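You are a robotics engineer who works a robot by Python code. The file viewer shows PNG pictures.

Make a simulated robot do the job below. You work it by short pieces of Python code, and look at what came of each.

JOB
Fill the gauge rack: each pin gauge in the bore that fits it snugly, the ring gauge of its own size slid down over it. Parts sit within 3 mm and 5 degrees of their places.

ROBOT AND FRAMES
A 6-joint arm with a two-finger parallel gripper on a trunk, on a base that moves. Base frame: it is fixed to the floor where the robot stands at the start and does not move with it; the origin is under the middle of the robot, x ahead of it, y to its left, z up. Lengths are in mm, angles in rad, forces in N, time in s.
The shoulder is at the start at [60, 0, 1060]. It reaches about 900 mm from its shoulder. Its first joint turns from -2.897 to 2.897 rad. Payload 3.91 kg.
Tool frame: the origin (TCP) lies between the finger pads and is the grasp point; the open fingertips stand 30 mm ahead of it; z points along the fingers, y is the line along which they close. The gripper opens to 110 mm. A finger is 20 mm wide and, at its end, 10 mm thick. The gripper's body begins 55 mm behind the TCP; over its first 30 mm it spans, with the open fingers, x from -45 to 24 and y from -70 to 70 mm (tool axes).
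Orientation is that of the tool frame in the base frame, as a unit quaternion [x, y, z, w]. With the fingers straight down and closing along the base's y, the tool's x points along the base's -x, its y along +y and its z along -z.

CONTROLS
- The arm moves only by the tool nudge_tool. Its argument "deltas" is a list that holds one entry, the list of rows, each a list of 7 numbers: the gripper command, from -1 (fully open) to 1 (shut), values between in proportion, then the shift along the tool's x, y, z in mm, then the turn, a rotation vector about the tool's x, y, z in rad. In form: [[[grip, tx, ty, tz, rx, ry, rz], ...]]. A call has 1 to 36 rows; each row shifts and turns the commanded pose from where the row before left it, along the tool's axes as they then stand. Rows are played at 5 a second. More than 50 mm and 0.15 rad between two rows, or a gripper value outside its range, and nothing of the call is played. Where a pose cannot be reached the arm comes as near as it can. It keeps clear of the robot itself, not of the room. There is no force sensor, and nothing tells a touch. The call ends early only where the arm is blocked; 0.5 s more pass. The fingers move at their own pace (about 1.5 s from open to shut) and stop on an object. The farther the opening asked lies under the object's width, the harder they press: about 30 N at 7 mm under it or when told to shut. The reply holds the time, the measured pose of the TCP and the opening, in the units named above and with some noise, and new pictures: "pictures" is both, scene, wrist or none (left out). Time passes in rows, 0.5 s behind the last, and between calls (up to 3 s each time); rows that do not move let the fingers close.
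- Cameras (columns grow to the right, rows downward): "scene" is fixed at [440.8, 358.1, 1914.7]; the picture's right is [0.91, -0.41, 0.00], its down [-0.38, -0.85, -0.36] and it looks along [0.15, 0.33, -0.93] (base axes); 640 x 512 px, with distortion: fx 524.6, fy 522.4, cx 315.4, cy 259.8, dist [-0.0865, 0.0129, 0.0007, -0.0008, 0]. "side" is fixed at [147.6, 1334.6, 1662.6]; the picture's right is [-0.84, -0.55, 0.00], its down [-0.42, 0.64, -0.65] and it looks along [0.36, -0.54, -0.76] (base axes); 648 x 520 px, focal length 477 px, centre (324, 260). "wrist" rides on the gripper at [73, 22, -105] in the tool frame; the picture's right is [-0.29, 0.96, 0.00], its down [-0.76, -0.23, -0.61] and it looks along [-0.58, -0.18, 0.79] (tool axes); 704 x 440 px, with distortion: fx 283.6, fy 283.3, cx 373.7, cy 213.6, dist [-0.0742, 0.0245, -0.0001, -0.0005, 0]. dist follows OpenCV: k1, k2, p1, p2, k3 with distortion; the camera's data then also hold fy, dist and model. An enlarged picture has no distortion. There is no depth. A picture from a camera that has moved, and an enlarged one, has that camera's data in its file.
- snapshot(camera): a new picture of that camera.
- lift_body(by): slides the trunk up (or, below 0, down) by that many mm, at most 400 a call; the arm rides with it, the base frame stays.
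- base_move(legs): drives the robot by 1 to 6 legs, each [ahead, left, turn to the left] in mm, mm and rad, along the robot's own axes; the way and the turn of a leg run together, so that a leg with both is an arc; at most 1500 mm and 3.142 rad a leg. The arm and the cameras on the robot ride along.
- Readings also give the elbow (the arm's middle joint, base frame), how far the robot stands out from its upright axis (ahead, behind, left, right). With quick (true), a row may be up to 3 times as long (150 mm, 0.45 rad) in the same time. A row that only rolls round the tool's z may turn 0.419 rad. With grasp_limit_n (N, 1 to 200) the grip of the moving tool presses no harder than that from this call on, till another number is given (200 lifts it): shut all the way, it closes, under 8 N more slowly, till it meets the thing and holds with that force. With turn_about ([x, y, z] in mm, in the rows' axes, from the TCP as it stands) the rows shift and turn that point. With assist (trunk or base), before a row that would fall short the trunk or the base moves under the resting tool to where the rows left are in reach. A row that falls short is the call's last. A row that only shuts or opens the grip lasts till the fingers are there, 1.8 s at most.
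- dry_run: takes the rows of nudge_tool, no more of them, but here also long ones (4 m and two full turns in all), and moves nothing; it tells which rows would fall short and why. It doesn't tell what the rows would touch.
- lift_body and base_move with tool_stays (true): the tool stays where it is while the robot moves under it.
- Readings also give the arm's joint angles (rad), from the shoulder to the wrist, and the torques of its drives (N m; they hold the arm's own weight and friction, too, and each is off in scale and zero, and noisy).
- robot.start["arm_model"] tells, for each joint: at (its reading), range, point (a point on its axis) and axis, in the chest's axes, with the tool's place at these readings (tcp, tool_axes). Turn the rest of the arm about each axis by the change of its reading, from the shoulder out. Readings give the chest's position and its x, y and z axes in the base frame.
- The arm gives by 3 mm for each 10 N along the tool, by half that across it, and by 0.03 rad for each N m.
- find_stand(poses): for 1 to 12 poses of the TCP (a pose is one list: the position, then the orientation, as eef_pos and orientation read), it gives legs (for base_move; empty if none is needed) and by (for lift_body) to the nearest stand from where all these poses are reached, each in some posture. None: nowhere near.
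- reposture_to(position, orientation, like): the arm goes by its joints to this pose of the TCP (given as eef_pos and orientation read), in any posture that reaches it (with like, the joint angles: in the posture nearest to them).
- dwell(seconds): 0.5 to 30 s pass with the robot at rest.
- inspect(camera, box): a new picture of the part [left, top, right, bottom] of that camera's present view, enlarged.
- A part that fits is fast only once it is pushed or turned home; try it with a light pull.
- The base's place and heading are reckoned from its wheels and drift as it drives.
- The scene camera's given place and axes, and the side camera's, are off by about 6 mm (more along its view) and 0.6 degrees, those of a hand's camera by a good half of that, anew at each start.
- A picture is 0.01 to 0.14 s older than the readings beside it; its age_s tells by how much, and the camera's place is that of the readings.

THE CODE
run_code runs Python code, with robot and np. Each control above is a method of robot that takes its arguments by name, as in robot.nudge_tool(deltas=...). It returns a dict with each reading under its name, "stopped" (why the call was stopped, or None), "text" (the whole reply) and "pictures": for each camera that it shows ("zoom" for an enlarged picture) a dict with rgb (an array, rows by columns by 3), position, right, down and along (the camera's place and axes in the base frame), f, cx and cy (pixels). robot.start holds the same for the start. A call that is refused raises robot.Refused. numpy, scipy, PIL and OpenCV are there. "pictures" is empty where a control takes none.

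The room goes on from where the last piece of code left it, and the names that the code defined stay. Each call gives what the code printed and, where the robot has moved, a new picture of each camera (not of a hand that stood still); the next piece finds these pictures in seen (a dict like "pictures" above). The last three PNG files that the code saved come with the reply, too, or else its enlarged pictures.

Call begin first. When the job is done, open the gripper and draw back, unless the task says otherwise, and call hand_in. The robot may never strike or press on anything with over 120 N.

Request:
begin()

```text
The code runs in /workdir/runs/start0.
t: 0.0
eef_pos: [393.3, 219.6, 1115.5]
orientation: [-0.001, 1.0, -0.001, 0.001]
opening: 110.1
joint angles: [-0.581, 0.29, 0.0, 1.482, 0.0, 1.37, 0.581]
joint torques: [-0.64, -11.57, -1.69, -4.5, -0.1, -0.04, -0.02]
elbow: [123.5, 39.8, 1416.8]
trunk travel left (down, up): [-500.0, 90.0]
robot x, y, heading: [-1.4, -0.6, 0.008]
stands out: [447.0, 296.0, 296.0, 296.0]
chest position: [-0.0, 1.1, 1058.5]
chest axes: [[1.0, 0.0, -0.0004], [0.0, 1.0, -0.0009], [0.0004, 0.0009, 1.0]]
at 0 s; pictures: scene, wrist, side
```

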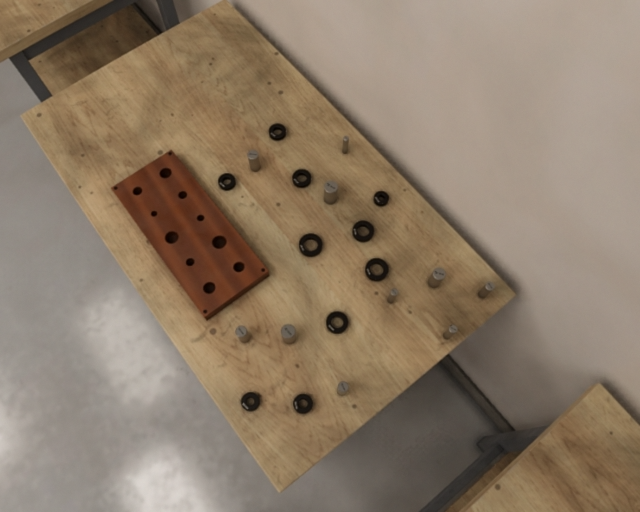

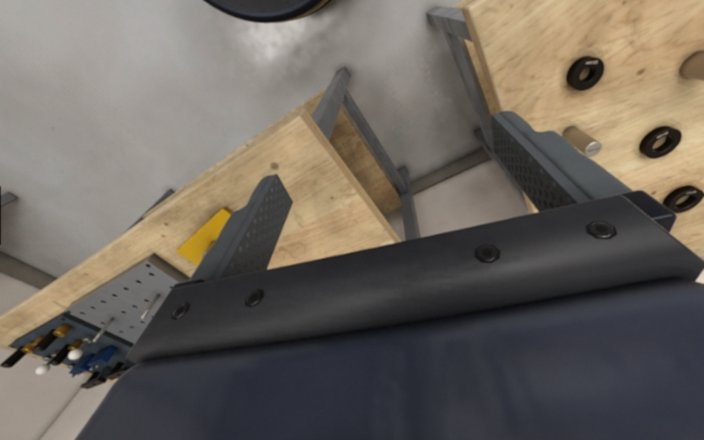

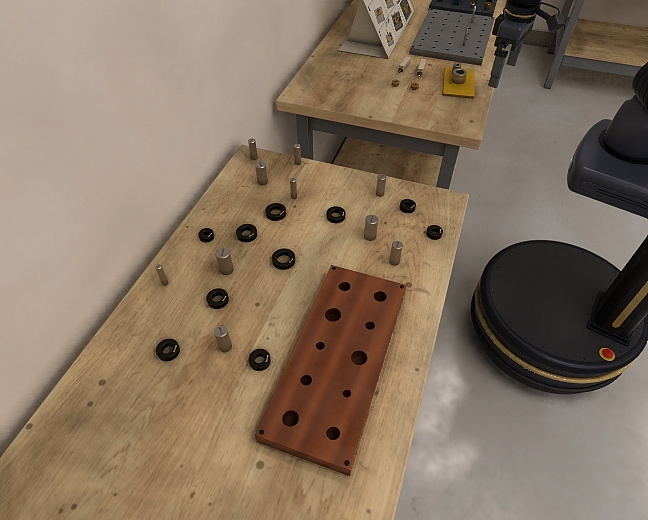

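```python
import pprint
s=robot.start
for k,v in s.items():
    if k!='pictures': pprint.pprint((k,v))
for c,p in s['pictures'].items():
    print(c,{k:v for k,v in p.items() if k!='rgb'})
r=robot.inspect(camera='scene',box=[100,135,300,335])
r=robot.inspect(camera='scene',box=[200,110,400,310])
r=robot.inspect(camera='scene',box=[220,230,520,430])
print({k:v for k,v in r['pictures']['zoom'].items() if k!='rgb'}, r['pictures']['zoom']['rgb'].shape)
print(r['text'])
```

```text
('stopped', None)
('text',
 't: 0.0\n'
 'eef_pos: [393.3, 219.6, 1115.5]\n'
 'orientation: [-0.001, 1.0, -0.001, 0.001]\n'
 'opening: 110.1\n'
 'joint angles: [-0.581, 0.29, 0.0, 1.482, 0.0, 1.37, 0.581]\n'
 'joint torques: [-0.64, -11.57, -1.69, -4.5, -0.1, -0.04, -0.02]\n'
 'elbow: [123.5, 39.8, 1416.8]\n'
 'trunk travel left (down, up): [-500.0, 90.0]\n'
 'robot x, y, heading: [-1.4, -0.6, 0.008]\n'
 'stands out: [447.0, 296.0, 296.0, 296.0]\n'
 'chest position: [-0.0, 1.1, 1058.5]\n'
 'chest axes: [[1.0, 0.0, -0.0004], [0.0, 1.0, -0.0009], [0.0004, 0.0009, '
 '1.0]]')
('t', 0.0)
('eef_pos', [393.3, 219.6, 1115.5])
('orientation', [-0.001, 1.0, -0.001, 0.001])
('opening', 110.1)
('joint angles', [-0.581, 0.29, 0.0, 1.482, 0.0, 1.37, 0.581])
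('joint torques', [-0.64, -11.57, -1.69, -4.5, -0.1, -0.04, -0.02])
('elbow', [123.5, 39.8, 1416.8])
('trunk travel left (down, up)', [-500.0, 90.0])
('robot x, y, heading', [-1.4, -0.6, 0.008])
('stands out', [447.0, 296.0, 296.0, 296.0])
('chest position', [-0.0, 1.1, 1058.5])
('chest axes',
 [[1.0, 0.0, -0.0004], [0.0, 1.0, -0.0009], [0.0004, 0.0009, 1.0]])
('arm_model',
 {'at': [-0.58067, 0.28903, 0.0, 1.48161, 0.0, 1.37078, 0.58067],
  'axis': [[0.0004, 0.0009, -1.0],
           [-0.5486, 0.8361, 0.0005],
           [0.0, 0.0, 0.0],
           [-0.5486, 0.8361, 0.0005],
           [0.8195, 0.5379, -0.1978],
           [-0.5487, 0.8361, 0.0005],
           [0.0004, 0.0009, -1.0]],
  'point': [[59.7, -0.8, -165.4],
            [59.6, -0.9, 0.2],
            [85.6, 16.0, 104.9],
            [122.2, 39.9, 357.7],
            [205.3, 94.5, 307.0],
            [392.6, 217.4, 261.8],
            [392.6, 217.4, 191.8]],
  'range': [[-2.86234, 2.86234],
            [-1.46608, 2.05949],
            [0.0, 0.0],
            [0.03491, 2.6529],
            [-2.86234, 2.86234],
            [-2.00713, 2.00713],
            [-3.00197, 3.00197]],
  'slides': [False, False, False, False, False, False, False],
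  'tcp': [392.6, 217.6, 56.8],
  'tool_axes': [[-1.0, -0.0001, -0.0004],
                [-0.0001, 1.0, 0.0009],
                [0.0004, 0.0009, -1.0]]})
scene {'position': array([ 440.8,  358.1, 1914.7]), 'right': array([ 0.913 , -0.4079,  0.    ]), 'down': array([-0.3802, -0.851 , -0.3624]), 'along': array([ 0.1478,  0.3308, -0.932 ]), 'f': 524.6, 'cx': 315.4, 'cy': 259.8, 'fy': 522.4, 'dist': array([-0.0865,  0.0129,  0.0007, -0.0008,  0.    ]), 'model': 'radial', 'age_s': 0.094}
wrist {'position': array([ 318.3,  240.9, 1222. ]), 'right': array([ 0.2913,  0.9566, -0.0013]), 'down': array([ 0.7601, -0.2305,  0.6076]), 'along': array([ 0.5809, -0.1781, -0.7943]), 'f': 283.6, 'cx': 373.7, 'cy': 213.6, 'fy': 283.3, 'dist': array([-0.0742,  0.0245, -0.0001, -0.0005,  0.    ]), 'model': 'radial', 'age_s': 0.026}
side {'position': array([ 147.6, 1334.6, 1662.6]), 'right': array([-0.8369, -0.5473,  0.    ]), 'down': array([-0.4162,  0.6364, -0.6494]), 'along': array([ 0.3554, -0.5435, -0.7604]), 'f': 477.4, 'cx': 324.0, 'cy': 260.0, 'age_s': 0.078}
{'position': array([ 440.8,  358.1, 1914.7]), 'right': array([ 0.913 , -0.4079,  0.    ]), 'down': array([-0.3802, -0.851 , -0.3624]), 'along': array([ 0.1478,  0.3308, -0.932 ]), 'f': 1097.7, 'cx': 201.6, 'cy': 104.9, 'age_s': 0.094} (512, 640, 3)
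2.09 times; it has an f, cx and cy of its own
at 0 s; pictures: 002_zoom.png, 003_zoom.png, 004_zoom.png
```

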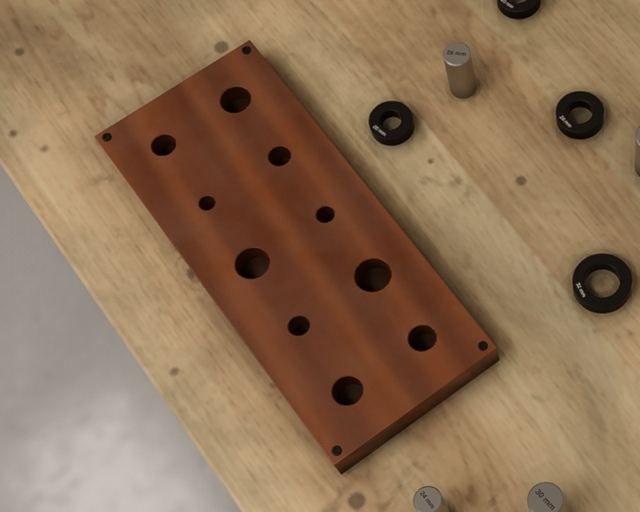

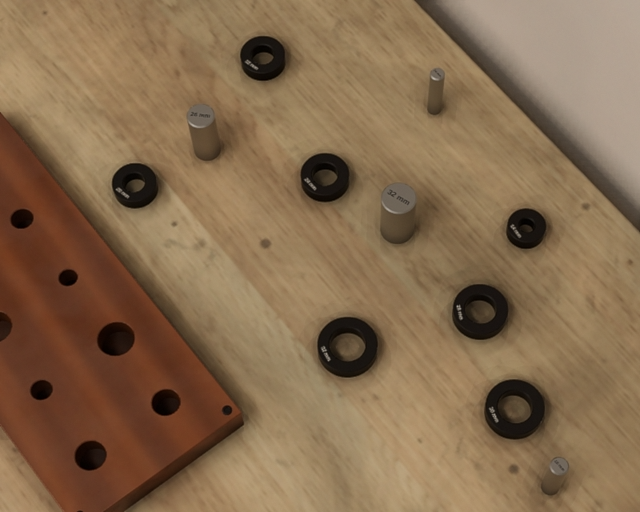

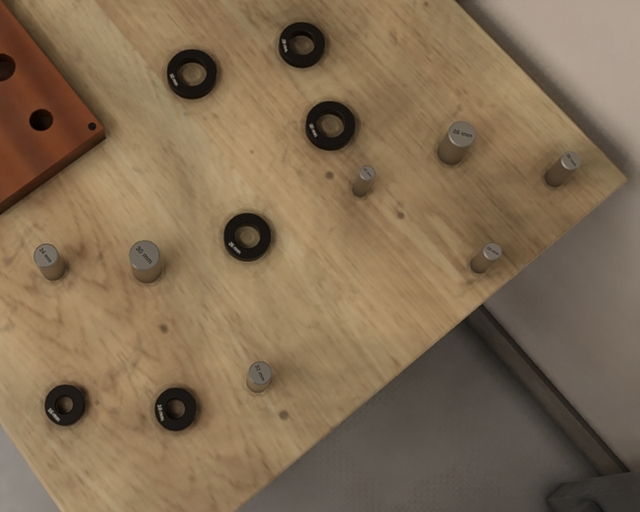

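```python
import cv2
from PIL import Image
from scipy.spatial.transform import Rotation as Rot
from scipy.optimize import least_squares
def save(a,n): Image.fromarray(np.asarray(a).astype(np.uint8)).save(n)
pins_px=[(253,160),(345,144),(331,192),(437,277),(486,290),(392,296),(451,331),(242,333),(289,333),(343,388)]
rings_px=[(277,132),(227,182),(302,178),(381,199),(363,231),(310,245),(377,269),(337,322),(250,401),(303,403)]
def zoom(cam,u,v,w,h=None):
    h=h or w*0.8
    return robot.inspect(camera=cam,box=[int(u-w/2),int(v-h/2),int(u+w/2),int(v+h/2)])['pictures']['zoom']
Z={}
tiles=[]
for i,(u,v) in enumerate(pins_px+rings_px):
    z=zoom('scene',u,v,80); Z[i]=z
    a=z['rgb'][256-150:256+150,320-150:320+150].copy()
    cv2.putText(a,str(i),(5,25),0,0.9,(255,0,0),2)
    tiles.append(a)
print(z['f'])
save(np.vstack([np.hstack(tiles[0:5]),np.hstack(tiles[5:10])]),'a.png')
save(np.vstack([np.hstack(tiles[10:15]),np.hstack(tiles[15:20])]),'b.png')
```

```text
4089.0
at 0 s; pictures: a.png, b.png
```

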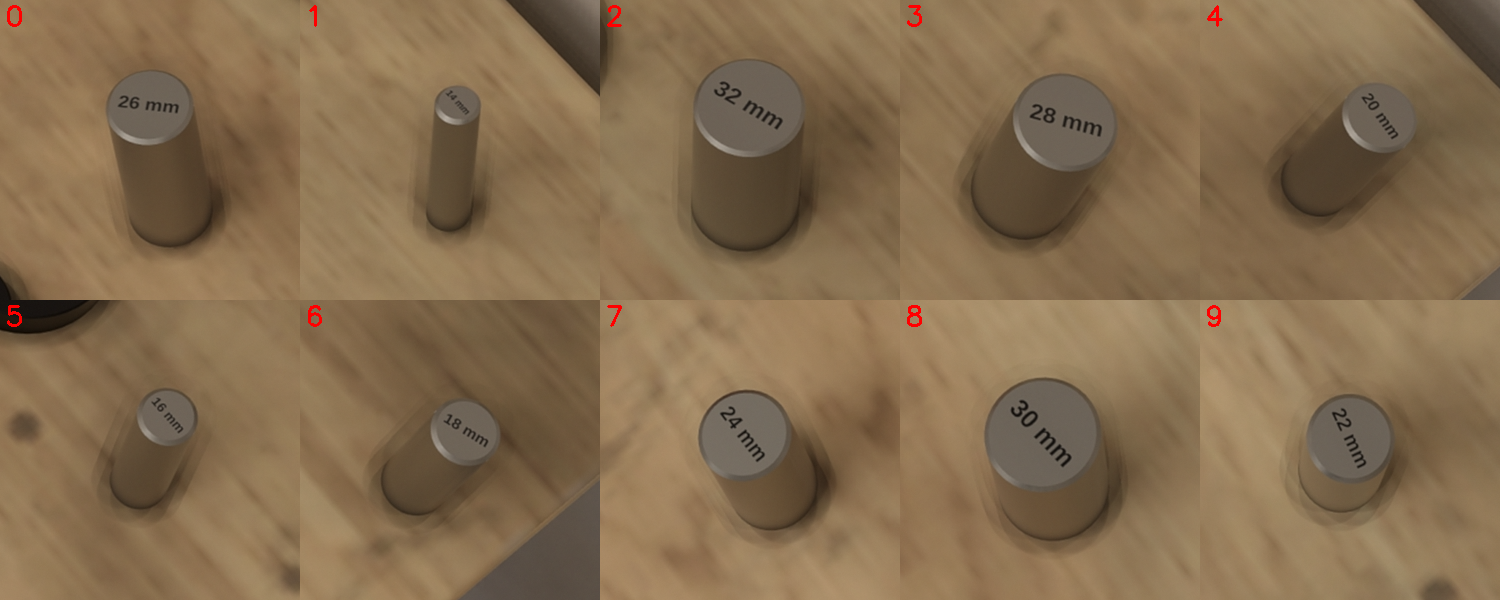

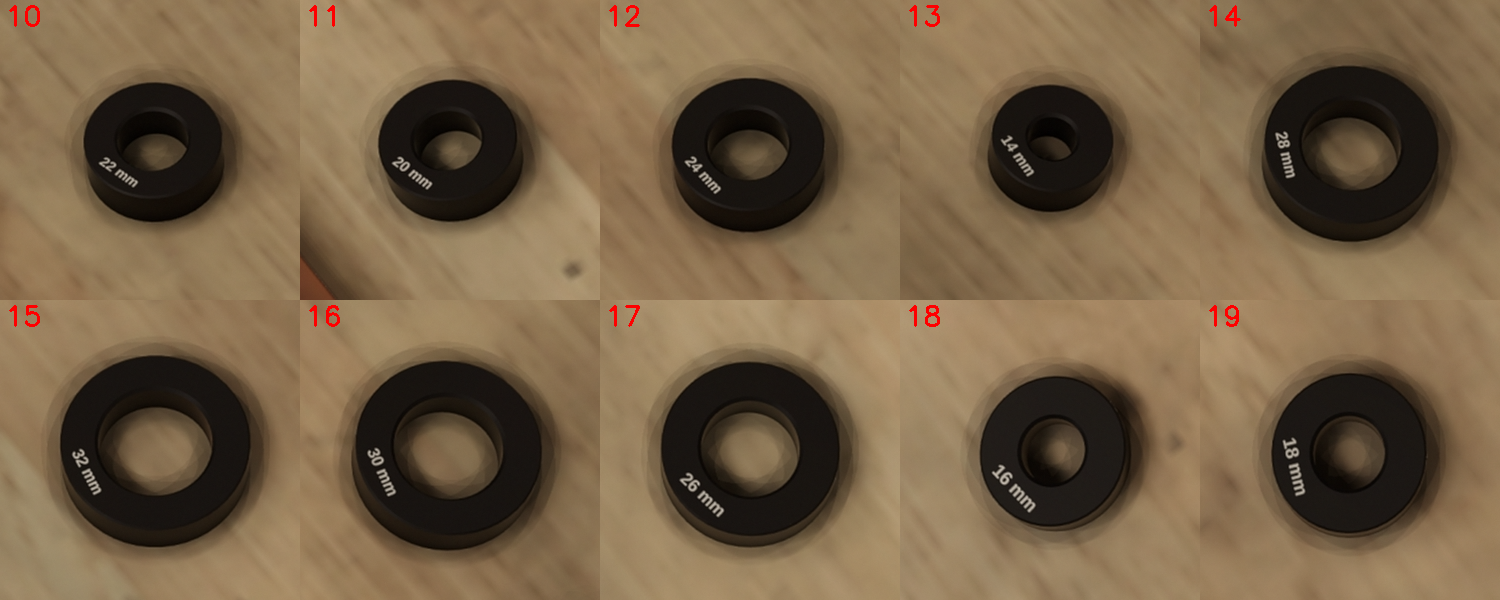

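```python
pin_sz=[26,14,32,28,20,16,18,24,30,22]
ring_sz=[22,20,24,14,28,32,30,26,16,18]
holes_px=[(165,173),(182,195),(200,218),(220,242),(239,267),(137,191),(154,213),(171,237),(190,262),(209,287)]
ZH={};tiles=[]
for i,(u,v) in enumerate(holes_px):
    z=zoom('scene',u,v,80); ZH[i]=z
    a=z['rgb'][256-150:256+150,320-150:320+150].copy()
    cv2.putText(a,str(i),(5,25),0,0.9,(255,0,0),2)
    tiles.append(a)
save(np.vstack([np.hstack(tiles[0:5]),np.hstack(tiles[5:10])]),'a.png')
z=zoom('side',330,370,280); save(z['rgb'],'b.png')
z=zoom('side',290,250,330); save(z['rgb'],'c.png')
```

```text
at 0 s; pictures: a.png, b.png, c.png
```

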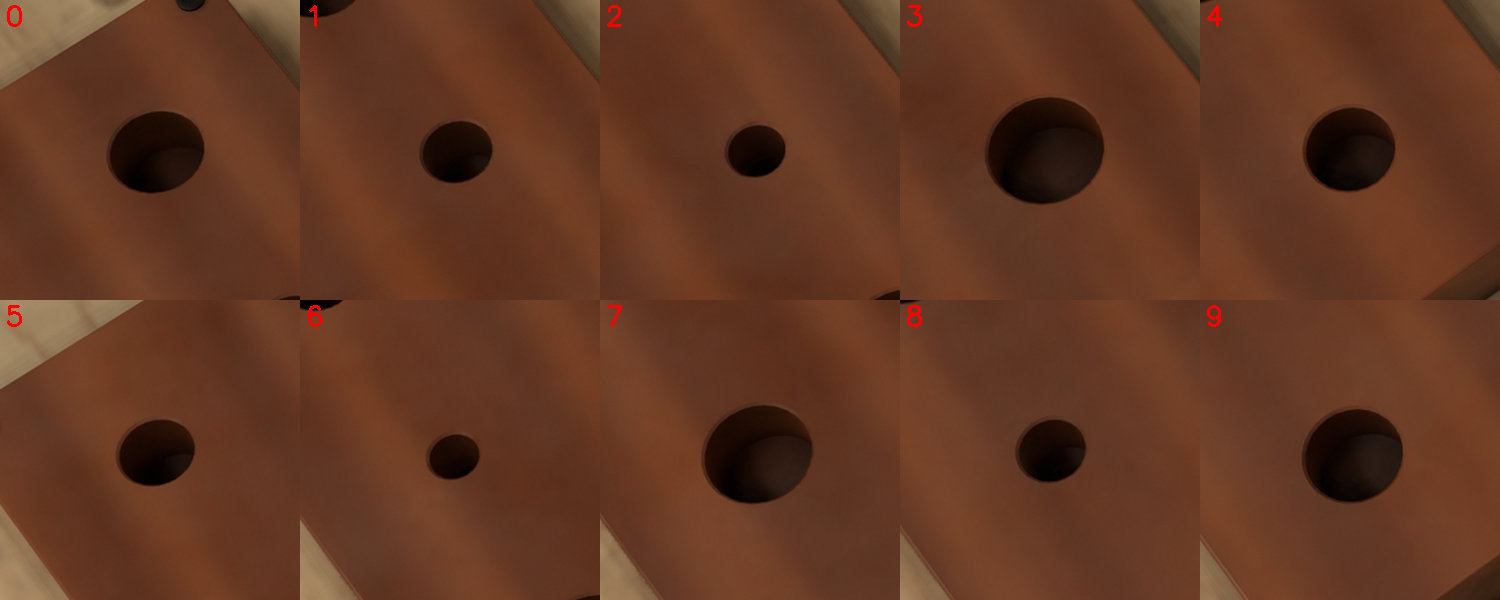

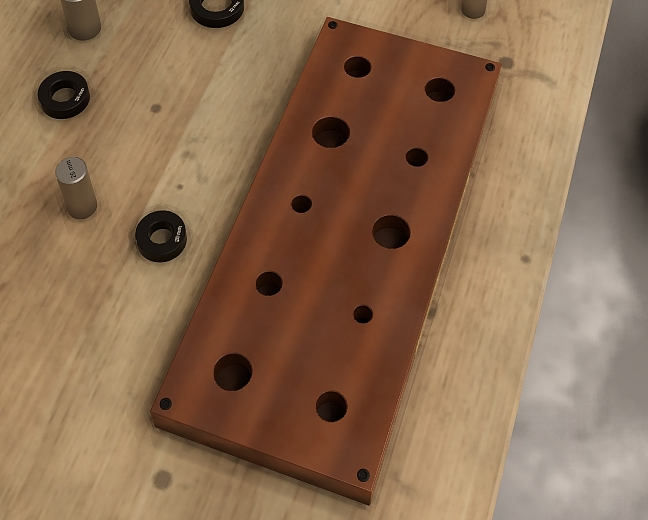

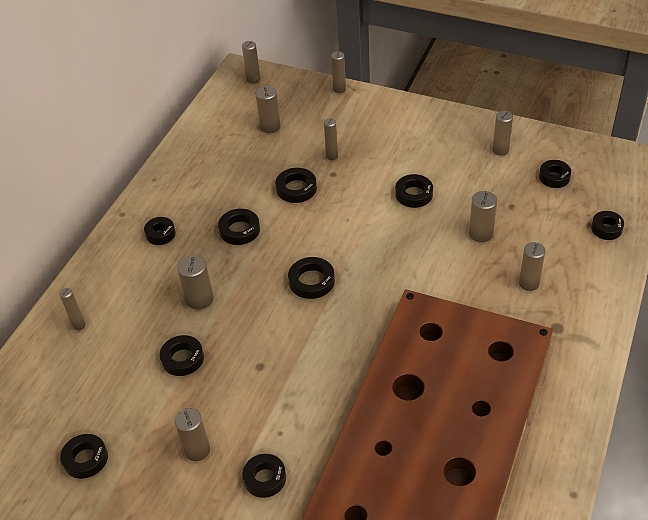

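```python
def camR(p):
    R=np.array([p['right'],p['down'],p['along']],float)
    U,S,Vt=np.linalg.svd(R); return U@Vt   # rows
def Kmat(p): return np.array([[p['f'],0,p['cx']],[0,p.get('fy',p['f']),p['cy']],[0,0,1.]])
def norm_pts(p,uv):
    uv=np.asarray(uv,float).reshape(-1,2)
    if 'dist' in p and p['dist'] is not None:
        return cv2.undistortPointsIter(uv.reshape(-1,1,2),Kmat(p),np.array(p['dist'],float),None,None,(3,100,1e-9)).reshape(-1,2)
    return (uv-[p['cx'],p['cy']])/[p['f'],p.get('fy',p['f'])]
def rays(p,uv):
    n=norm_pts(p,uv); d=np.c_[n,np.ones(len(n))]@camR(p)
    return d/np.linalg.norm(d,axis=1)[:,None]
def onz(p,uv,z):
    d=rays(p,uv); o=np.array(p['position'],float)
    return o+d*((z-o[2])/d[:,2])[:,None]
def proj(p,P):
    P=np.asarray(P,float).reshape(-1,3)
    c=(P-np.array(p['position']))@camR(p).T
    x=c[:,0]/c[:,2];y=c[:,1]/c[:,2]
    if 'dist' in p and p['dist'] is not None:
        k1,k2,p1,p2,k3=p['dist']; r2=x*x+y*y; g=1+k1*r2+k2*r2**2+k3*r2**3
        x,y=x*g+2*p1*x*y+p2*(r2+2*x*x), y*g+p1*(r2+2*y*y)+2*p2*x*y
    return np.c_[p['f']*x+p['cx'],p.get('fy',p['f'])*y+p['cy']]
def tri(obs):
    A=np.zeros((3,3));b=np.zeros(3);L=[]
    for p,uv in obs:
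        d=rays(p,uv)[0];o=np.array(p['position'],float);M=np.eye(3)-np.outer(d,d);A+=M;b+=M@o;L.append((M,o))
    X=np.linalg.solve(A,b); return X,[np.linalg.norm(M@(X-o)) for M,o in L]
SC=robot.start['pictures']['scene'];SD=robot.start['pictures']['side']
holes_sd=[(291,418),(306,380),(320,345),(333,315),(344,286),(333,433),(347,393),(359,358),(370,325),(380,296)]
np.set_printoptions(precision=2,suppress=True,linewidth=150)
for a,b in zip(holes_px,holes_sd): print(tri([(SC,a),(SD,b)]))
pins_sd=[(222,330),(159,267),(223,252),(261,165),(252,141),(293,180),(297,146),(397,245),(371,219),(381,177)]
for i in range(10):
    tops=[(149,105),(157,102),(148,105),(165,120),(179,116),(168,115),(166,131),(145,134),(143,133),(150,137)]
    print(pin_sz[i],tri([(Z[i],(tops[i][0]+170,tops[i][1]+106)),(SD,pins_sd[i])]))
rings_sd=[(167,348),(259,357),(217,296),(206,233),(246,231),(283,257),(275,210),(335,213),(434,230),(408,204)]
for i in range(10): print(ring_sz[i],tri([(SC,rings_px[i]),(SD,rings_sd[i])]))
print('corner',tri([(SC,(281,491)),(SD,(469,194))]),tri([(SC,(515,294)),(SD,(243,145))]))
```

```text
(array([ 377.59, 1086.33,  843.27]), [np.float64(1.4981164072929847), np.float64(1.4981164072929711)])
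(array([ 396.09, 1012.6 ,  844.2 ]), [np.float64(1.7289753440698277), np.float64(1.728975344069881)])
(array([414.66, 937.72, 846.5 ]), [np.float64(1.5641402613509046), np.float64(1.5641402613508675)])
(array([433.89, 863.67, 843.86]), [np.float64(0.3582634063921802), np.float64(0.35826340639213056)])
(array([452.05, 789.61, 847.24]), [np.float64(0.5699883194882923), np.float64(0.5699883194883546)])
(array([ 301.94, 1067.93,  842.15]), [np.float64(1.2843809472655296), np.float64(1.2843809472654966)])
(array([320.59, 993.66, 845.06]), [np.float64(0.027082194898858183), np.float64(0.027082194898986035)])
(array([338.05, 920.12, 845.07]), [np.float64(0.40265529551314566), np.float64(0.4026552955133616)])
(array([357.3 , 844.65, 846.48]), [np.float64(0.0081484843647722), np.float64(0.008148484364733831)])
(array([375.36, 771.96, 848.74]), [np.float64(0.6688909390970824), np.float64(0.6688909390971993)])
26 (array([ 581.61, 1027.83,  875.61]), [np.float64(1.1512723947218948), np.float64(1.1512723947218508)])
14 (array([799.31, 981.32, 874.7 ]), [np.float64(1.4635098508649245), np.float64(1.4635098508648878)])
32 (array([710.87, 875.47, 877.88]), [np.float64(1.324380119934025), np.float64(1.3243801199342191)])
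28 (array([830.54, 591.28, 877.94]), [np.float64(0.7105281675787334), np.float64(0.7105281675787763)])
20 (array([915.65, 522.38, 878.04]), [np.float64(0.5911323610440955), np.float64(0.5911323610440283)])
16 (array([725.81, 593.91, 877.33]), [np.float64(0.2925889317905655), np.float64(0.2925889317905724)])
18 (array([798.9 , 473.59, 878.28]), [np.float64(0.60874359031256), np.float64(0.6087435903125521)])
24 (array([404.29, 646.05, 875.08]), [np.float64(0.7488565986313984), np.float64(0.7488565986313724)])
30 (array([491.84, 607.58, 876.94]), [np.float64(0.029378367889316668), np.float64(0.02937836788932113)])
22 (array([545.91, 461.34, 876.65]), [np.float64(0.3592119185952386), np.float64(0.35921191859505597)])
22 (array([ 670.34, 1098.93,  824.18]), [np.float64(4.513773439398462), np.float64(4.513773439398327)])
20 (array([ 506.04, 1014.64,  824.05]), [np.float64(3.1127886212337406), np.float64(3.1127886212337046)])
24 (array([672.17, 949.49, 827.75]), [np.float64(2.8677705827969), np.float64(2.8677705827969575)])
14 (array([818.43, 822.53, 828.92]), [np.float64(3.4210173334266347), np.float64(3.4210173334264535)])
28 (array([742.8 , 764.86, 829.35]), [np.float64(2.5094754184156525), np.float64(2.5094754184156196)])
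32 (array([618.93, 782.38, 828.72]), [np.float64(2.5162870835688014), np.float64(2.5162870835692672)])
30 (array([729.27, 668.31, 829.98]), [np.float64(1.2981864734358628), np.float64(1.298186473436112)])
26 (array([597.48, 594.84, 830.08]), [np.float64(0.8578767665049807), np.float64(0.8578767665049348)])
16 (array([366.23, 515.88, 832.09]), [np.float64(0.8402574751186459), np.float64(0.8402574751187197)])
18 (array([461.25, 468.49, 832.66]), [np.float64(1.9962199828277813), np.float64(1.9962199828279565)])
corner (array([352.05, 331.93, 818.24]), [np.float64(4.831340833897004), np.float64(4.831340833896991)]) (array([983.31, 491.66, 819.73]), [np.float64(1.3091799524522862), np.float64(1.3091799524522327)])
at 0 s; pictures: none, as the robot has not moved
```

```python
z=robot.inspect(camera='wrist',box=[400,0,704,190])['pictures']['zoom']; save(z['rgb'],'a.png'); W0=z
z=robot.inspect(camera='side',box=[380,0,648,420])['pictures']['zoom']; save(z['rgb'],'b.png')
z=robot.inspect(camera='scene',box=[0,0,240,190])['pictures']['zoom']; save(z['rgb'],'c.png')
print(onz(SC,[(600,383),(281,491),(515,294),(21,116),(228,1)],818))
print(onz(SD,[(276,108),(484,148),(469,194),(243,145)],818))
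for o in ([0,1,0,0],):
    for x in (700,750,800,850,900):
        print(x,robot.find_stand(poses=[[x,0,850,0,1,0,0]])['text'])
```

```text
[[1050.19  245.71  818.  ]
 [ 356.72  333.18  818.  ]
 [ 985.54  492.42  818.  ]
 [  78.8  1430.14  818.  ]
 [ 712.4  1578.84  818.  ]]
[[1020.31  280.32  818.  ]
 [ 387.3   117.5   818.  ]
 [ 347.55  329.94  818.  ]
 [ 983.37  490.05  818.  ]]
700 legs: [[75.0, 0.0, 0.0]]
by: 0.0
750 legs: [[150.0, 0.0, 0.0]]
by: 0.0
800 legs: [[225.0, -225.0, 0.0]]
by: 0.0
850 legs: [[225.0, -225.0, 0.0]]
by: 0.0
900 legs: [[225.0, -225.0, 0.0]]
by: 0.0
at 0 s; pictures: scene, wrist, side, a.png, b.png, c.png
```

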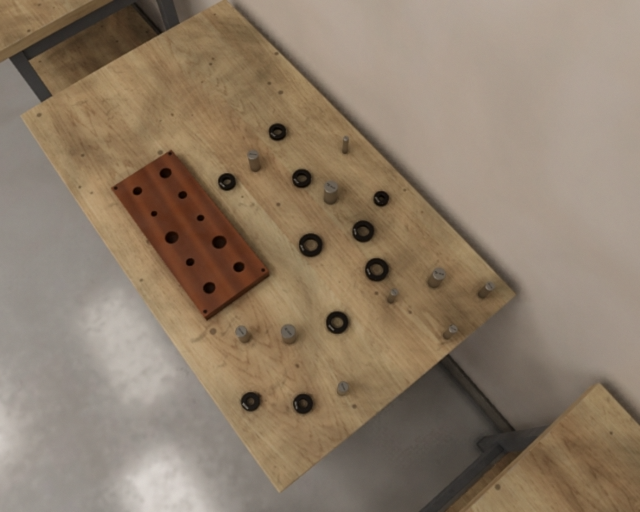

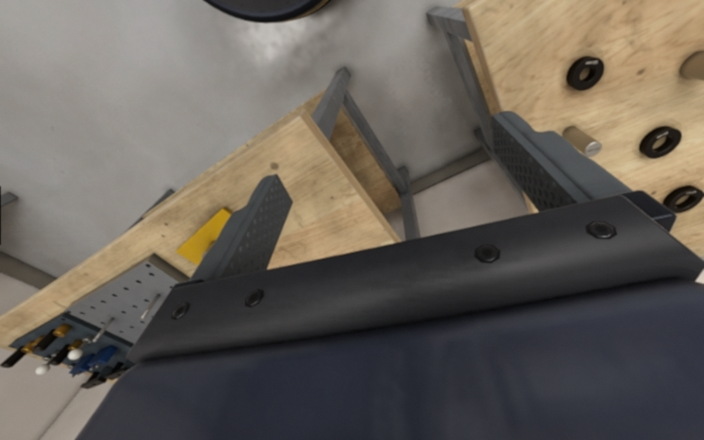

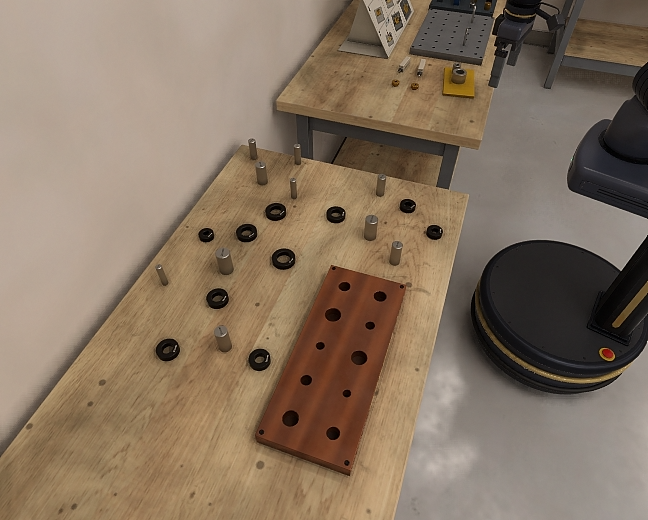

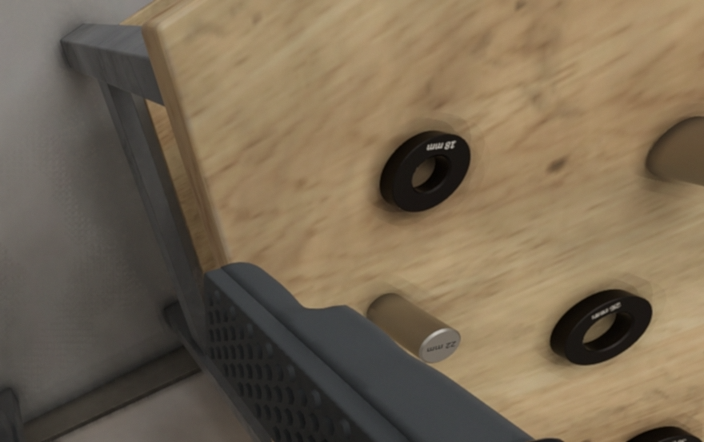

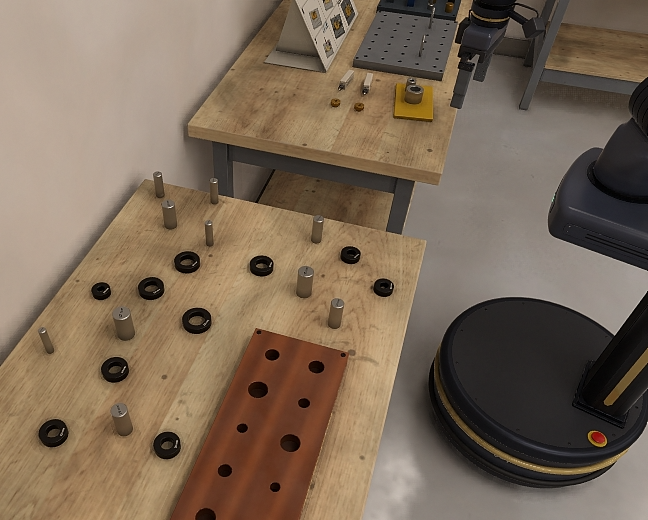

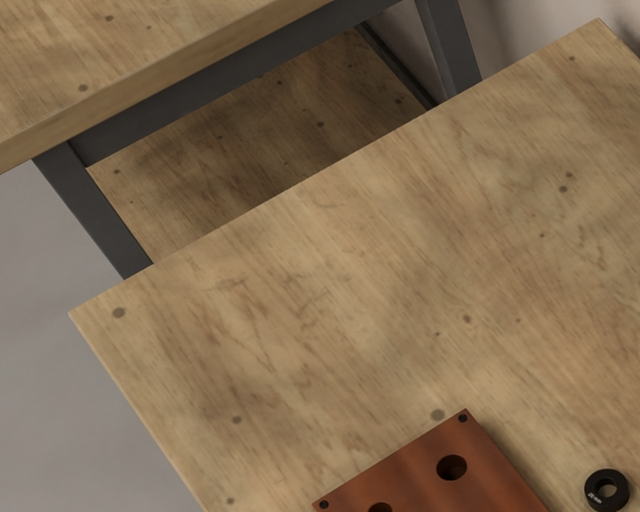

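```python
def st(r): 
    return r['text']
r=robot.base_move(legs=[[0,0,0.243],[0,600,0]])
print(r['text'])
for i in range(5):
    r=robot.dwell(seconds=0.5); print(r['eef_pos'],r['orientation'],r['joint angles'],r['robot x, y, heading'],r['opening'],r['joint torques'])
```

```text
t: 4.4
eef_pos: [185.1, 883.0, 1116.7]
orientation: [-0.125, 0.992, -0.001, 0.0]
opening: 110.1
joint angles: [-0.581, 0.29, 0.0, 1.48, 0.0, 1.372, 0.581]
joint torques: [-0.85, -11.16, -1.73, -4.62, -0.12, -0.02, 0.03]
elbow: [-33.0, 642.5, 1415.6]
trunk travel left (down, up): [-500.0, 90.0]
robot x, y, heading: [-140.2, 572.9, 0.25]
stands out: [447.0, 296.0, 296.0, 296.0]
chest position: [-141.8, 573.4, 1059.7]
chest axes: [[0.9684, 0.2493, -0.0004], [-0.2493, 0.9684, -0.0009], [0.0001, 0.001, 1.0]]
[185.1, 882.9, 1116.7] [-0.125, 0.992, -0.001, 0.0] [-0.581, 0.29, 0.0, 1.48, 0.0, 1.372, 0.581] [-140.3, 572.8, 0.25] 110.1 [-0.59, -11.75, -1.65, -4.48, -0.09, -0.03, -0.02]
[185.1, 882.8, 1116.7] [-0.125, 0.992, -0.001, 0.0] [-0.581, 0.29, 0.0, 1.48, 0.0, 1.372, 0.581] [-140.2, 572.7, 0.25] 110.1 [-0.58, -11.66, -1.65, -4.47, -0.11, 0.02, -0.01]
[185.1, 882.8, 1116.7] [-0.125, 0.992, -0.001, 0.0] [-0.581, 0.29, 0.0, 1.48, 0.0, 1.372, 0.581] [-140.2, 572.7, 0.25] 110.1 [-0.62, -11.5, -1.7, -4.62, -0.12, -0.03, -0.04]
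[185.1, 882.8, 1116.7] [-0.125, 0.992, -0.001, 0.0] [-0.581, 0.29, 0.0, 1.48, 0.0, 1.372, 0.581] [-140.2, 572.8, 0.25] 110.1 [-0.61, -11.52, -1.56, -4.5, -0.1, -0.04, -0.03]
[185.1, 882.8, 1116.7] [-0.125, 0.992, -0.001, 0.0] [-0.581, 0.29, 0.0, 1.48, 0.0, 1.372, 0.581] [-140.2, 572.8, 0.25] 110.1 [-0.43, -11.35, -1.68, -4.65, -0.09, 0.0, 0.0]
at 7 s; pictures: scene, wrist, side
```

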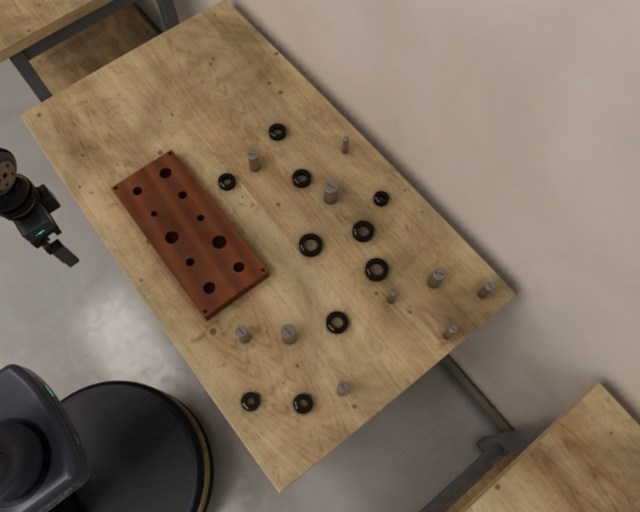

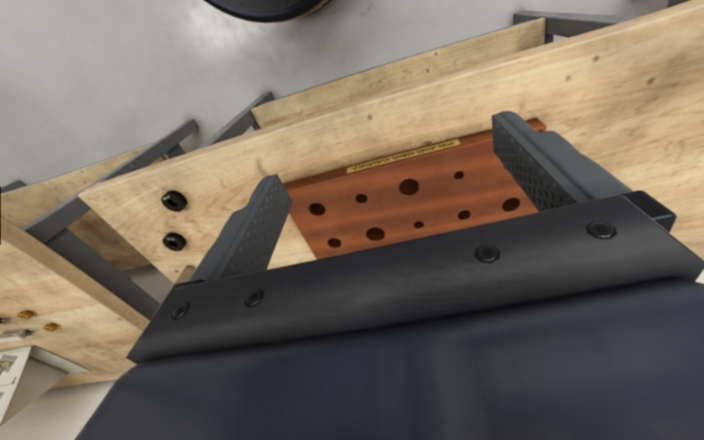

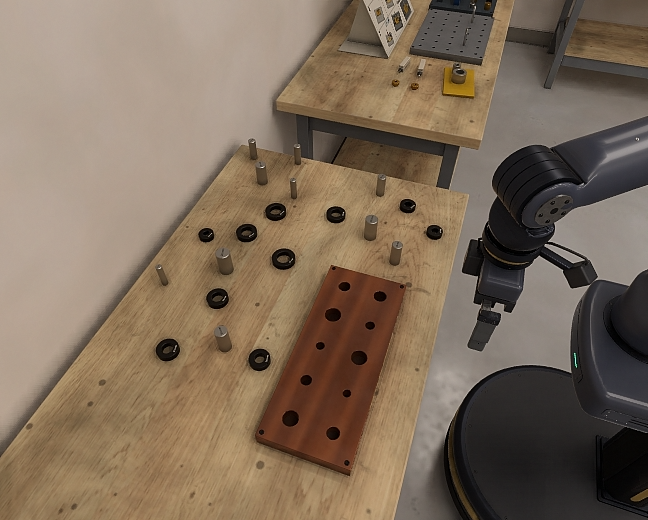

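```python
z=robot.inspect(camera='wrist',box=[335,115,475,200])['pictures']['zoom']; save(z['rgb'][::-1,::-1],'a.png')
z=robot.inspect(camera='wrist',box=[170,70,330,170])['pictures']['zoom']; save(z['rgb'],'b.png'); Wa=z
z=robot.inspect(camera='wrist',box=[480,0,640,100])['pictures']['zoom']; save(z['rgb'],'c.png'); Wb=z
W1=seen['wrist']
```

```text
at 7 s; pictures: a.png, b.png, c.png
```

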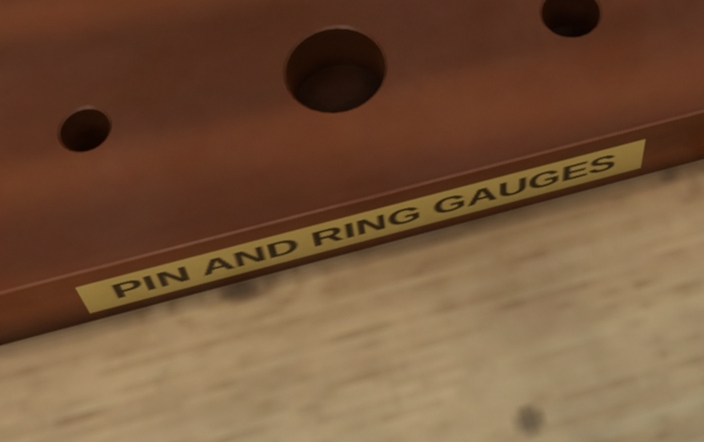

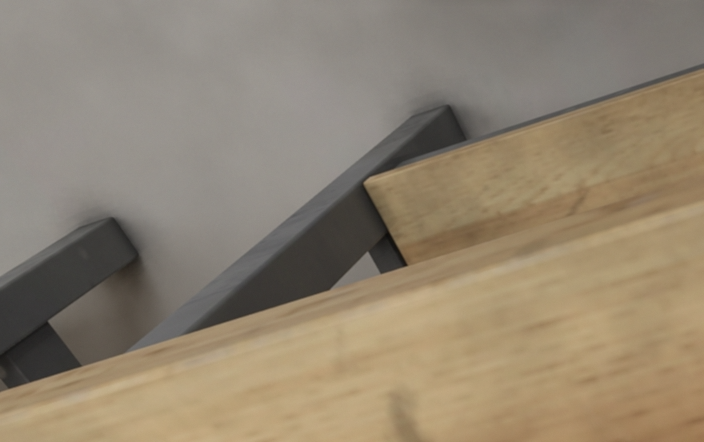

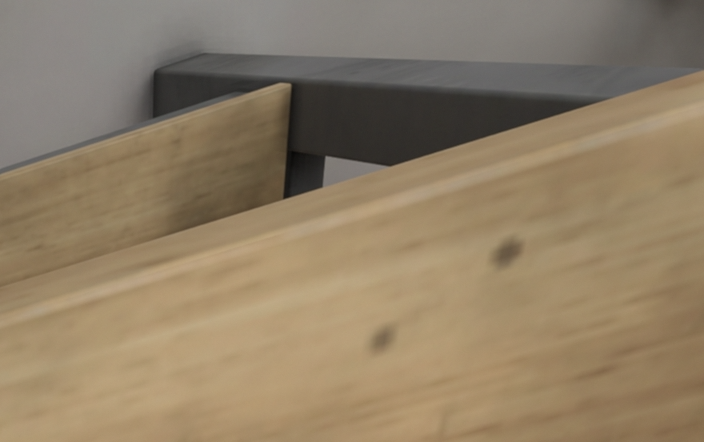

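```python
TH=0.245
Nv=np.array([np.cos(TH),np.sin(TH),0]);Tv=np.array([-np.sin(TH),np.cos(TH),0]);Zv=np.array([0,0,1.])
B=np.array([Nv,Tv,Zv])   # nt = B@xyz
def nt(P): return np.asarray(P,float)@B.T
def xyz(P): return np.asarray(P,float)@B
for p,foot,sh in ((Wa,(449,105),(367,180)),(Wb,(155,69),(290,84))):
    F=nt(onz(p,foot,0))[0]; d=nt(rays(p,sh))[0]; o=nt(p['position'])
    print(F, o+d*(F[1]-o[1])/d[1])
print(nt(onz(W1,[(78,196),(700,0),(400,80)],818)))
print(nt(onz(W1,[(317,209),(362,198),(408,186),(459,175),(334,243),(375,234),(418,224),(464,214),(511,204)],845)))
print(nt(onz(SC,holes_px,845)))
print(nt(onz(SC,[(281,491),(21,116)],818)))
print(nt([-140.2,572.8,0]))
print(nt(onz(W1,[(270,21),(250,20),(290,19)],100)),nt(onz(W1,[(270,21)],250)))
```

```text
[482.19 339.06   0.  ] [484.18 339.06 231.64]
[ 482.99 1310.65    0.  ] [ 487.59 1310.65  233.38]
[[ 425.95  245.99  818.  ]
 [ 420.99 1200.24  818.  ]
 [ 409.91  842.41  818.  ]]
[[559.15 664.09 845.  ]
 [559.33 742.19 845.  ]
 [558.02 817.69 845.  ]
 [560.52 896.61 845.  ]
 [638.97 662.96 845.  ]
 [638.98 740.53 845.  ]
 [637.92 817.84 845.  ]
 [638.51 896.57 845.  ]
 [639.71 974.34 845.  ]]
[[628.13 960.84 845.  ]
 [628.06 885.48 845.  ]
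 [628.32 809.68 845.  ]
 [630.65 732.16 845.  ]
 [629.75 657.18 845.  ]
 [550.58 960.73 845.  ]
 [552.06 886.27 845.  ]
 [550.74 810.65 845.  ]
 [551.54 733.44 845.  ]
 [552.19 659.39 845.  ]]
[[ 426.88  236.71  818.  ]
 [ 423.33 1368.32  818.  ]]
[  2.92 589.7    0.  ]
[[261.74 485.72 100.  ]
 [238.57 422.53 100.  ]
 [276.86 552.66 100.  ]] [[269.46 532.28 250.  ]]
at 7 s; pictures: none, as the robot has not moved
```

```python
AM=robot.start['arm_model']
JI=[0,1,3,4,5,6]
ax0=np.array(AM['axis'])[JI];pt0=np.array(AM['point'])[JI];q0=np.array(AM['at'])[JI];rng=np.array(AM['range'])[JI]
tcp0=np.array(AM['tcp']);Rt0=np.array(AM['tool_axes']).T
def fk(q):
    R=np.eye(3);t=np.zeros(3)
    for a,p,d in zip(ax0,pt0,np.asarray(q)-q0):
        Ri=Rot.from_rotvec(a/np.linalg.norm(a)*d).as_matrix()
        t=t+R@(p-Ri@p);R=R@Ri
    return R@tcp0+t,R@Rt0
def toolR(az,lean):
    # az: azimuth (from table normal) toward which the fingers lean, camera on top/outer side
    a=az+TH;h=np.array([np.cos(a),np.sin(a),0])
    z=np.sin(lean)*h-np.cos(lean)*Zv;x=np.cos(lean)*h+np.sin(lean)*Zv
    return np.c_[x,np.cross(z,x),z]
def ik(P,R,chest,head,seed=(0,0.8,1.0,0,0.9,-2.8)):
    Rc=Rot.from_euler('z',head).as_matrix();Pl=Rc.T@(P-chest);Rl=Rc.T@R
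    def f(q):
        p,r=fk(q);return np.r_[p-Pl,200*Rot.from_matrix(r.T@Rl).as_rotvec()]
    s=least_squares(f,np.clip(seed,rng[:,0]+1e-3,rng[:,1]-1e-3),bounds=(rng[:,0],rng[:,1]))
    return s.x,np.linalg.norm(s.fun)
D=np.radians
for e in (0.035,0.1,0.2,0.3,0.5,0.8):
    p,r=fk([0,1.4,e,0,0,0]); w=p-205*r[:,2]; print(e,np.linalg.norm(w-pt0[1]))
for name,P,tb,az,le in [('p20',(1023,291,880),291,-12,36),('p20',(1023,291,880),291,-12,42),('p20',(1023,291,880),350,-16,45),('r14',(1001,606,848),600,-12,36),('h',(558,660,890),600,-15,36),('h',(638,975,890),350,0,36),('r16',(488,418,848),600,-50,36)]:
    R=toolR(D(az),D(le)); tcp=xyz(P)-np.r_[R[:2,2]*22,0]
    print(name,ik(tcp,R,xyz([150,tb,1060]),TH))
```

```text
0.035 698.8953313508522
0.1 696.1753489761046
0.2 690.5586244405642
0.3 683.2187769025821
0.5 663.4477650632905
0.8 621.4670520507041
p20 (array([-0.04,  1.45,  0.29, -0.21,  0.79, -2.79]), np.float64(1.1478438741655739e-11))
p20 (array([-0.05,  1.38,  0.48, -0.31,  0.59, -2.68]), np.float64(2.4988175428363426e-13))
p20 (array([ 0.02,  1.37,  0.53, -0.38,  0.51, -2.62]), np.float64(2.5172207725281736e-13))
r14 (array([-0.05,  1.4 ,  0.5 , -0.26,  0.64, -2.72]), np.float64(4.4468548093509855e-13))
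h (array([-0.41,  0.56,  2.28, -2.06,  0.43, -0.47]), np.float64(2.410677446652416e-13))
h (array([-1.13,  1.49,  0.18, -0.6 ,  1.24, -1.88]), np.float64(1.8362887354429385e-12))
r16 (array([ 0.39,  0.73,  2.36, -2.62,  0.58, -0.04]), np.float64(2.1058349593811767e-12))
at 7 s; pictures: none, as the robot has not moved
```

```python
S={'grip':-1.0}
def upd(r):
    S['r']=r;S['P']=np.array(r['eef_pos'],float);S['R']=Rot.from_quat(r['orientation']).as_matrix()
    S['q']=np.array(r['joint angles'])[JI];S['chest']=np.array(r['chest position']);S['head']=np.arctan2(r['chest axes'][0][1],r['chest axes'][0][0])
    S['tau']=np.array(r['joint torques'])[JI];S['open']=r['opening']
    return r
def gcmd(w): return float(np.clip(1-2*w/110,-1,1))
def mkrows(P0,R0,way,grip,step=40,rstep=0.12):
    rows=[];Pc,Rc=P0.copy(),R0.copy()
    for P1,R1 in way:
        rv=Rot.from_matrix(Rc.T@R1).as_rotvec();d=P1-Pc
        n=int(max(1,np.ceil(np.linalg.norm(d)/step),np.ceil(np.linalg.norm(rv)/rstep)))
        for i in range(n):
            rows.append([grip]+list(map(float,Rc.T@d/n))+list(map(float,rv/n)))
            Rc=Rc@Rot.from_rotvec(rv/n).as_matrix()
        Pc=P1.copy()
    return rows
def play(rows,**kw):
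    for i in range(0,len(rows),36):
        r=upd(robot.nudge_tool(deltas=[rows[i:i+36]],**kw))
        if r['stopped']: 
            print('STOPPED',r['stopped']);print(r['text']);raise RuntimeError('stopped')
    return r
def show():
    R=S['R'];zz=B@R[:,2];xx=B@R[:,0]
    print('tcp nt',nt(S['P']),'az %.1f lean %.2f ytilt %.2f'%(np.degrees(np.arctan2(-(B@R[:,1])[0]*-1,-(B@R[:,1])[1])),np.degrees(np.arctan2(xx[2],-zz[2])),np.degrees(np.arcsin(R[2,1]))),'q',S['q'],'open',S['open'],'chest',nt(S['chest']))
upd(robot.dwell(seconds=0.5));show()
rows=[[-1,0,0,0,0,0,-0.33]]*10
print(robot.dry_run(deltas=[rows])['text'])
r=play(rows);show();print(r['text'])
```

```text
tcp nt [ 393.7   811.54 1116.7 ] az -179.7 lean 0.01 ytilt -0.11 q [-0.58  0.29  1.48  0.    1.37  0.58] open 110.1 chest [   1.49  590.57 1059.7 ]
every row is in reach
tcp nt [ 393.99  811.47 1117.1 ] az 9.5 lean -0.07 ytilt 0.34 q [-0.58  0.29  1.48 -0.01  1.37 -2.72] open 110.1 chest [   1.49  590.57 1059.7 ]
t: 10.0
eef_pos: [185.4, 882.8, 1117.1]
orientation: [0.979, 0.204, 0.0, 0.003]
opening: 110.1
joint angles: [-0.583, 0.29, 0.0, 1.478, -0.005, 1.374, -2.716]
joint torques: [-1.07, -11.06, -1.6, -4.41, -0.18, -0.13, -0.09]
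elbow: [-33.0, 642.5, 1415.6]
joints allow a turn about the tool's z of: [5.585, -0.175]
trunk travel left (down, up): [-500.0, 90.0]
robot x, y, heading: [-140.2, 572.8, 0.25]
stands out: [495.0, 296.0, 296.0, 296.0]
chest position: [-141.8, 573.3, 1059.7]
chest axes: [[0.9684, 0.2493, -0.0004], [-0.2493, 0.9684, -0.0009], [0.0001, 0.0009, 1.0]]
at 10 s; pictures: scene, wrist, side
```

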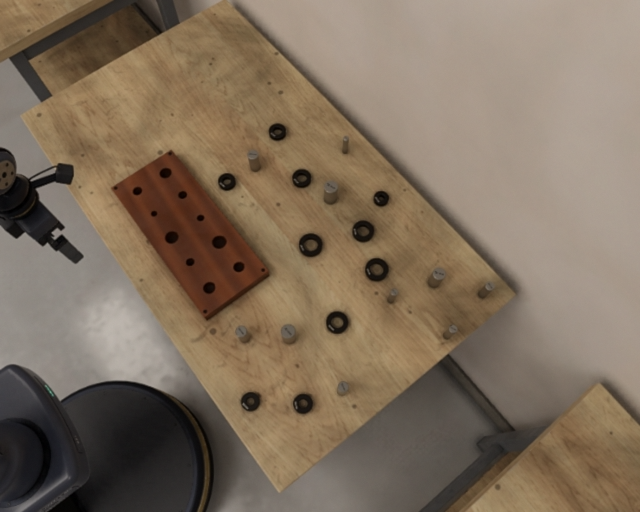

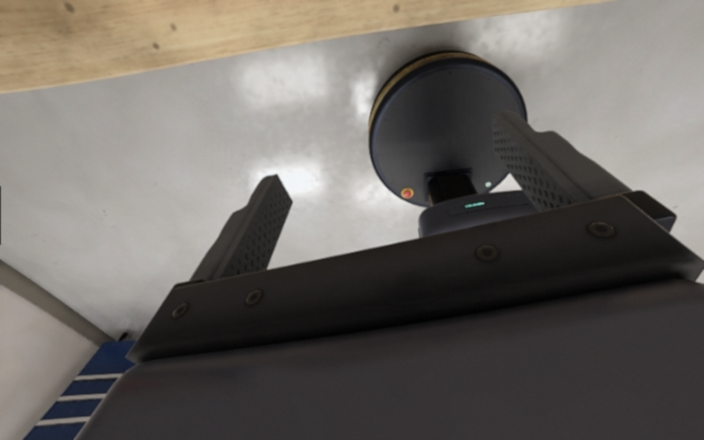

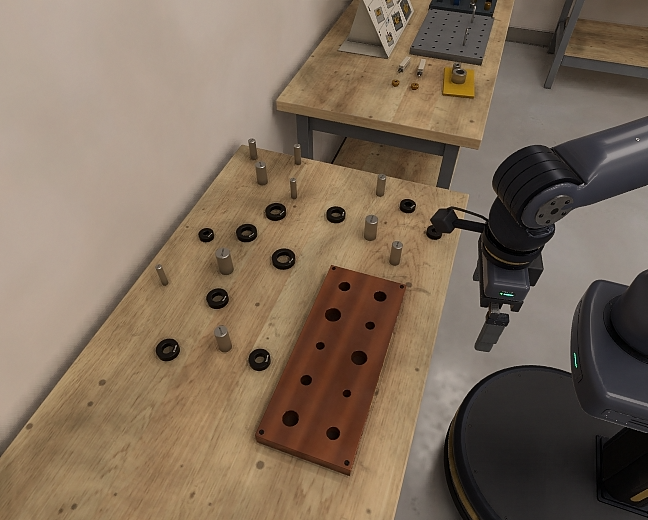

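```python
r=upd(robot.base_move(legs=[[0,-190,0],[140,0,0]]));print(r['text']);show()
def plan_check(way,n=6):
    q=S['q'];Pc,Rc=S['P'],S['R']
    for P1,R1 in way:
        rv=Rot.from_matrix(Rc.T@R1).as_rotvec()
        for s in np.linspace(0,1,n+1)[1:]:
            q,e=ik(Pc+(P1-Pc)*s,Rc@Rot.from_rotvec(rv*s).as_matrix(),S['chest'],S['head'],q);print(q,round(e,2))
        Pc,Rc=P1,R1
way=[(xyz([590,810,1050]),toolR(0,D(36)))]
plan_check(way)
print(robot.dry_run(deltas=[mkrows(S['P'],S['R'],way,-1)])['text'])
```

```text
t: 12.3
eef_pos: [372.2, 732.1, 1115.4]
orientation: [0.98, 0.201, 0.0, 0.002]
opening: 110.1
joint angles: [-0.583, 0.288, 0.0, 1.482, -0.003, 1.374, -2.717]
joint torques: [-1.38, -13.01, -1.88, -4.22, -0.18, 0.04, 0.05]
elbow: [151.2, 493.1, 1419.1]
trunk travel left (down, up): [-500.0, 90.0]
robot x, y, heading: [41.5, 424.5, 0.244]
stands out: [498.0, 296.0, 296.0, 296.0]
chest position: [45.2, 425.2, 1059.4]
chest axes: [[0.9699, 0.2435, -0.003], [-0.2436, 0.9699, -0.0009], [0.0027, 0.0016, 1.0]]
tcp nt [ 538.66  619.96 1115.4 ] az 9.1 lean -0.05 ytilt 0.22 q [-0.58  0.29  1.48 -0.    1.37 -2.72] open 110.1 chest [ 146.99  401.54 1059.4 ]
[-0.66  0.32  1.48 -0.07  1.26 -2.59] 0.0
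[-0.74  0.36  1.48 -0.15  1.15 -2.46] 0.0
[-0.81  0.41  1.46 -0.25  1.06 -2.31] 0.0
[-0.88  0.47  1.44 -0.38  0.99 -2.14] 0.0
[-0.94  0.54  1.4  -0.52  0.94 -1.97] 0.0
[-1.    0.62  1.34 -0.67  0.92 -1.8 ] 0.0
every row is in reach
at 12 s; pictures: scene, wrist, side
```

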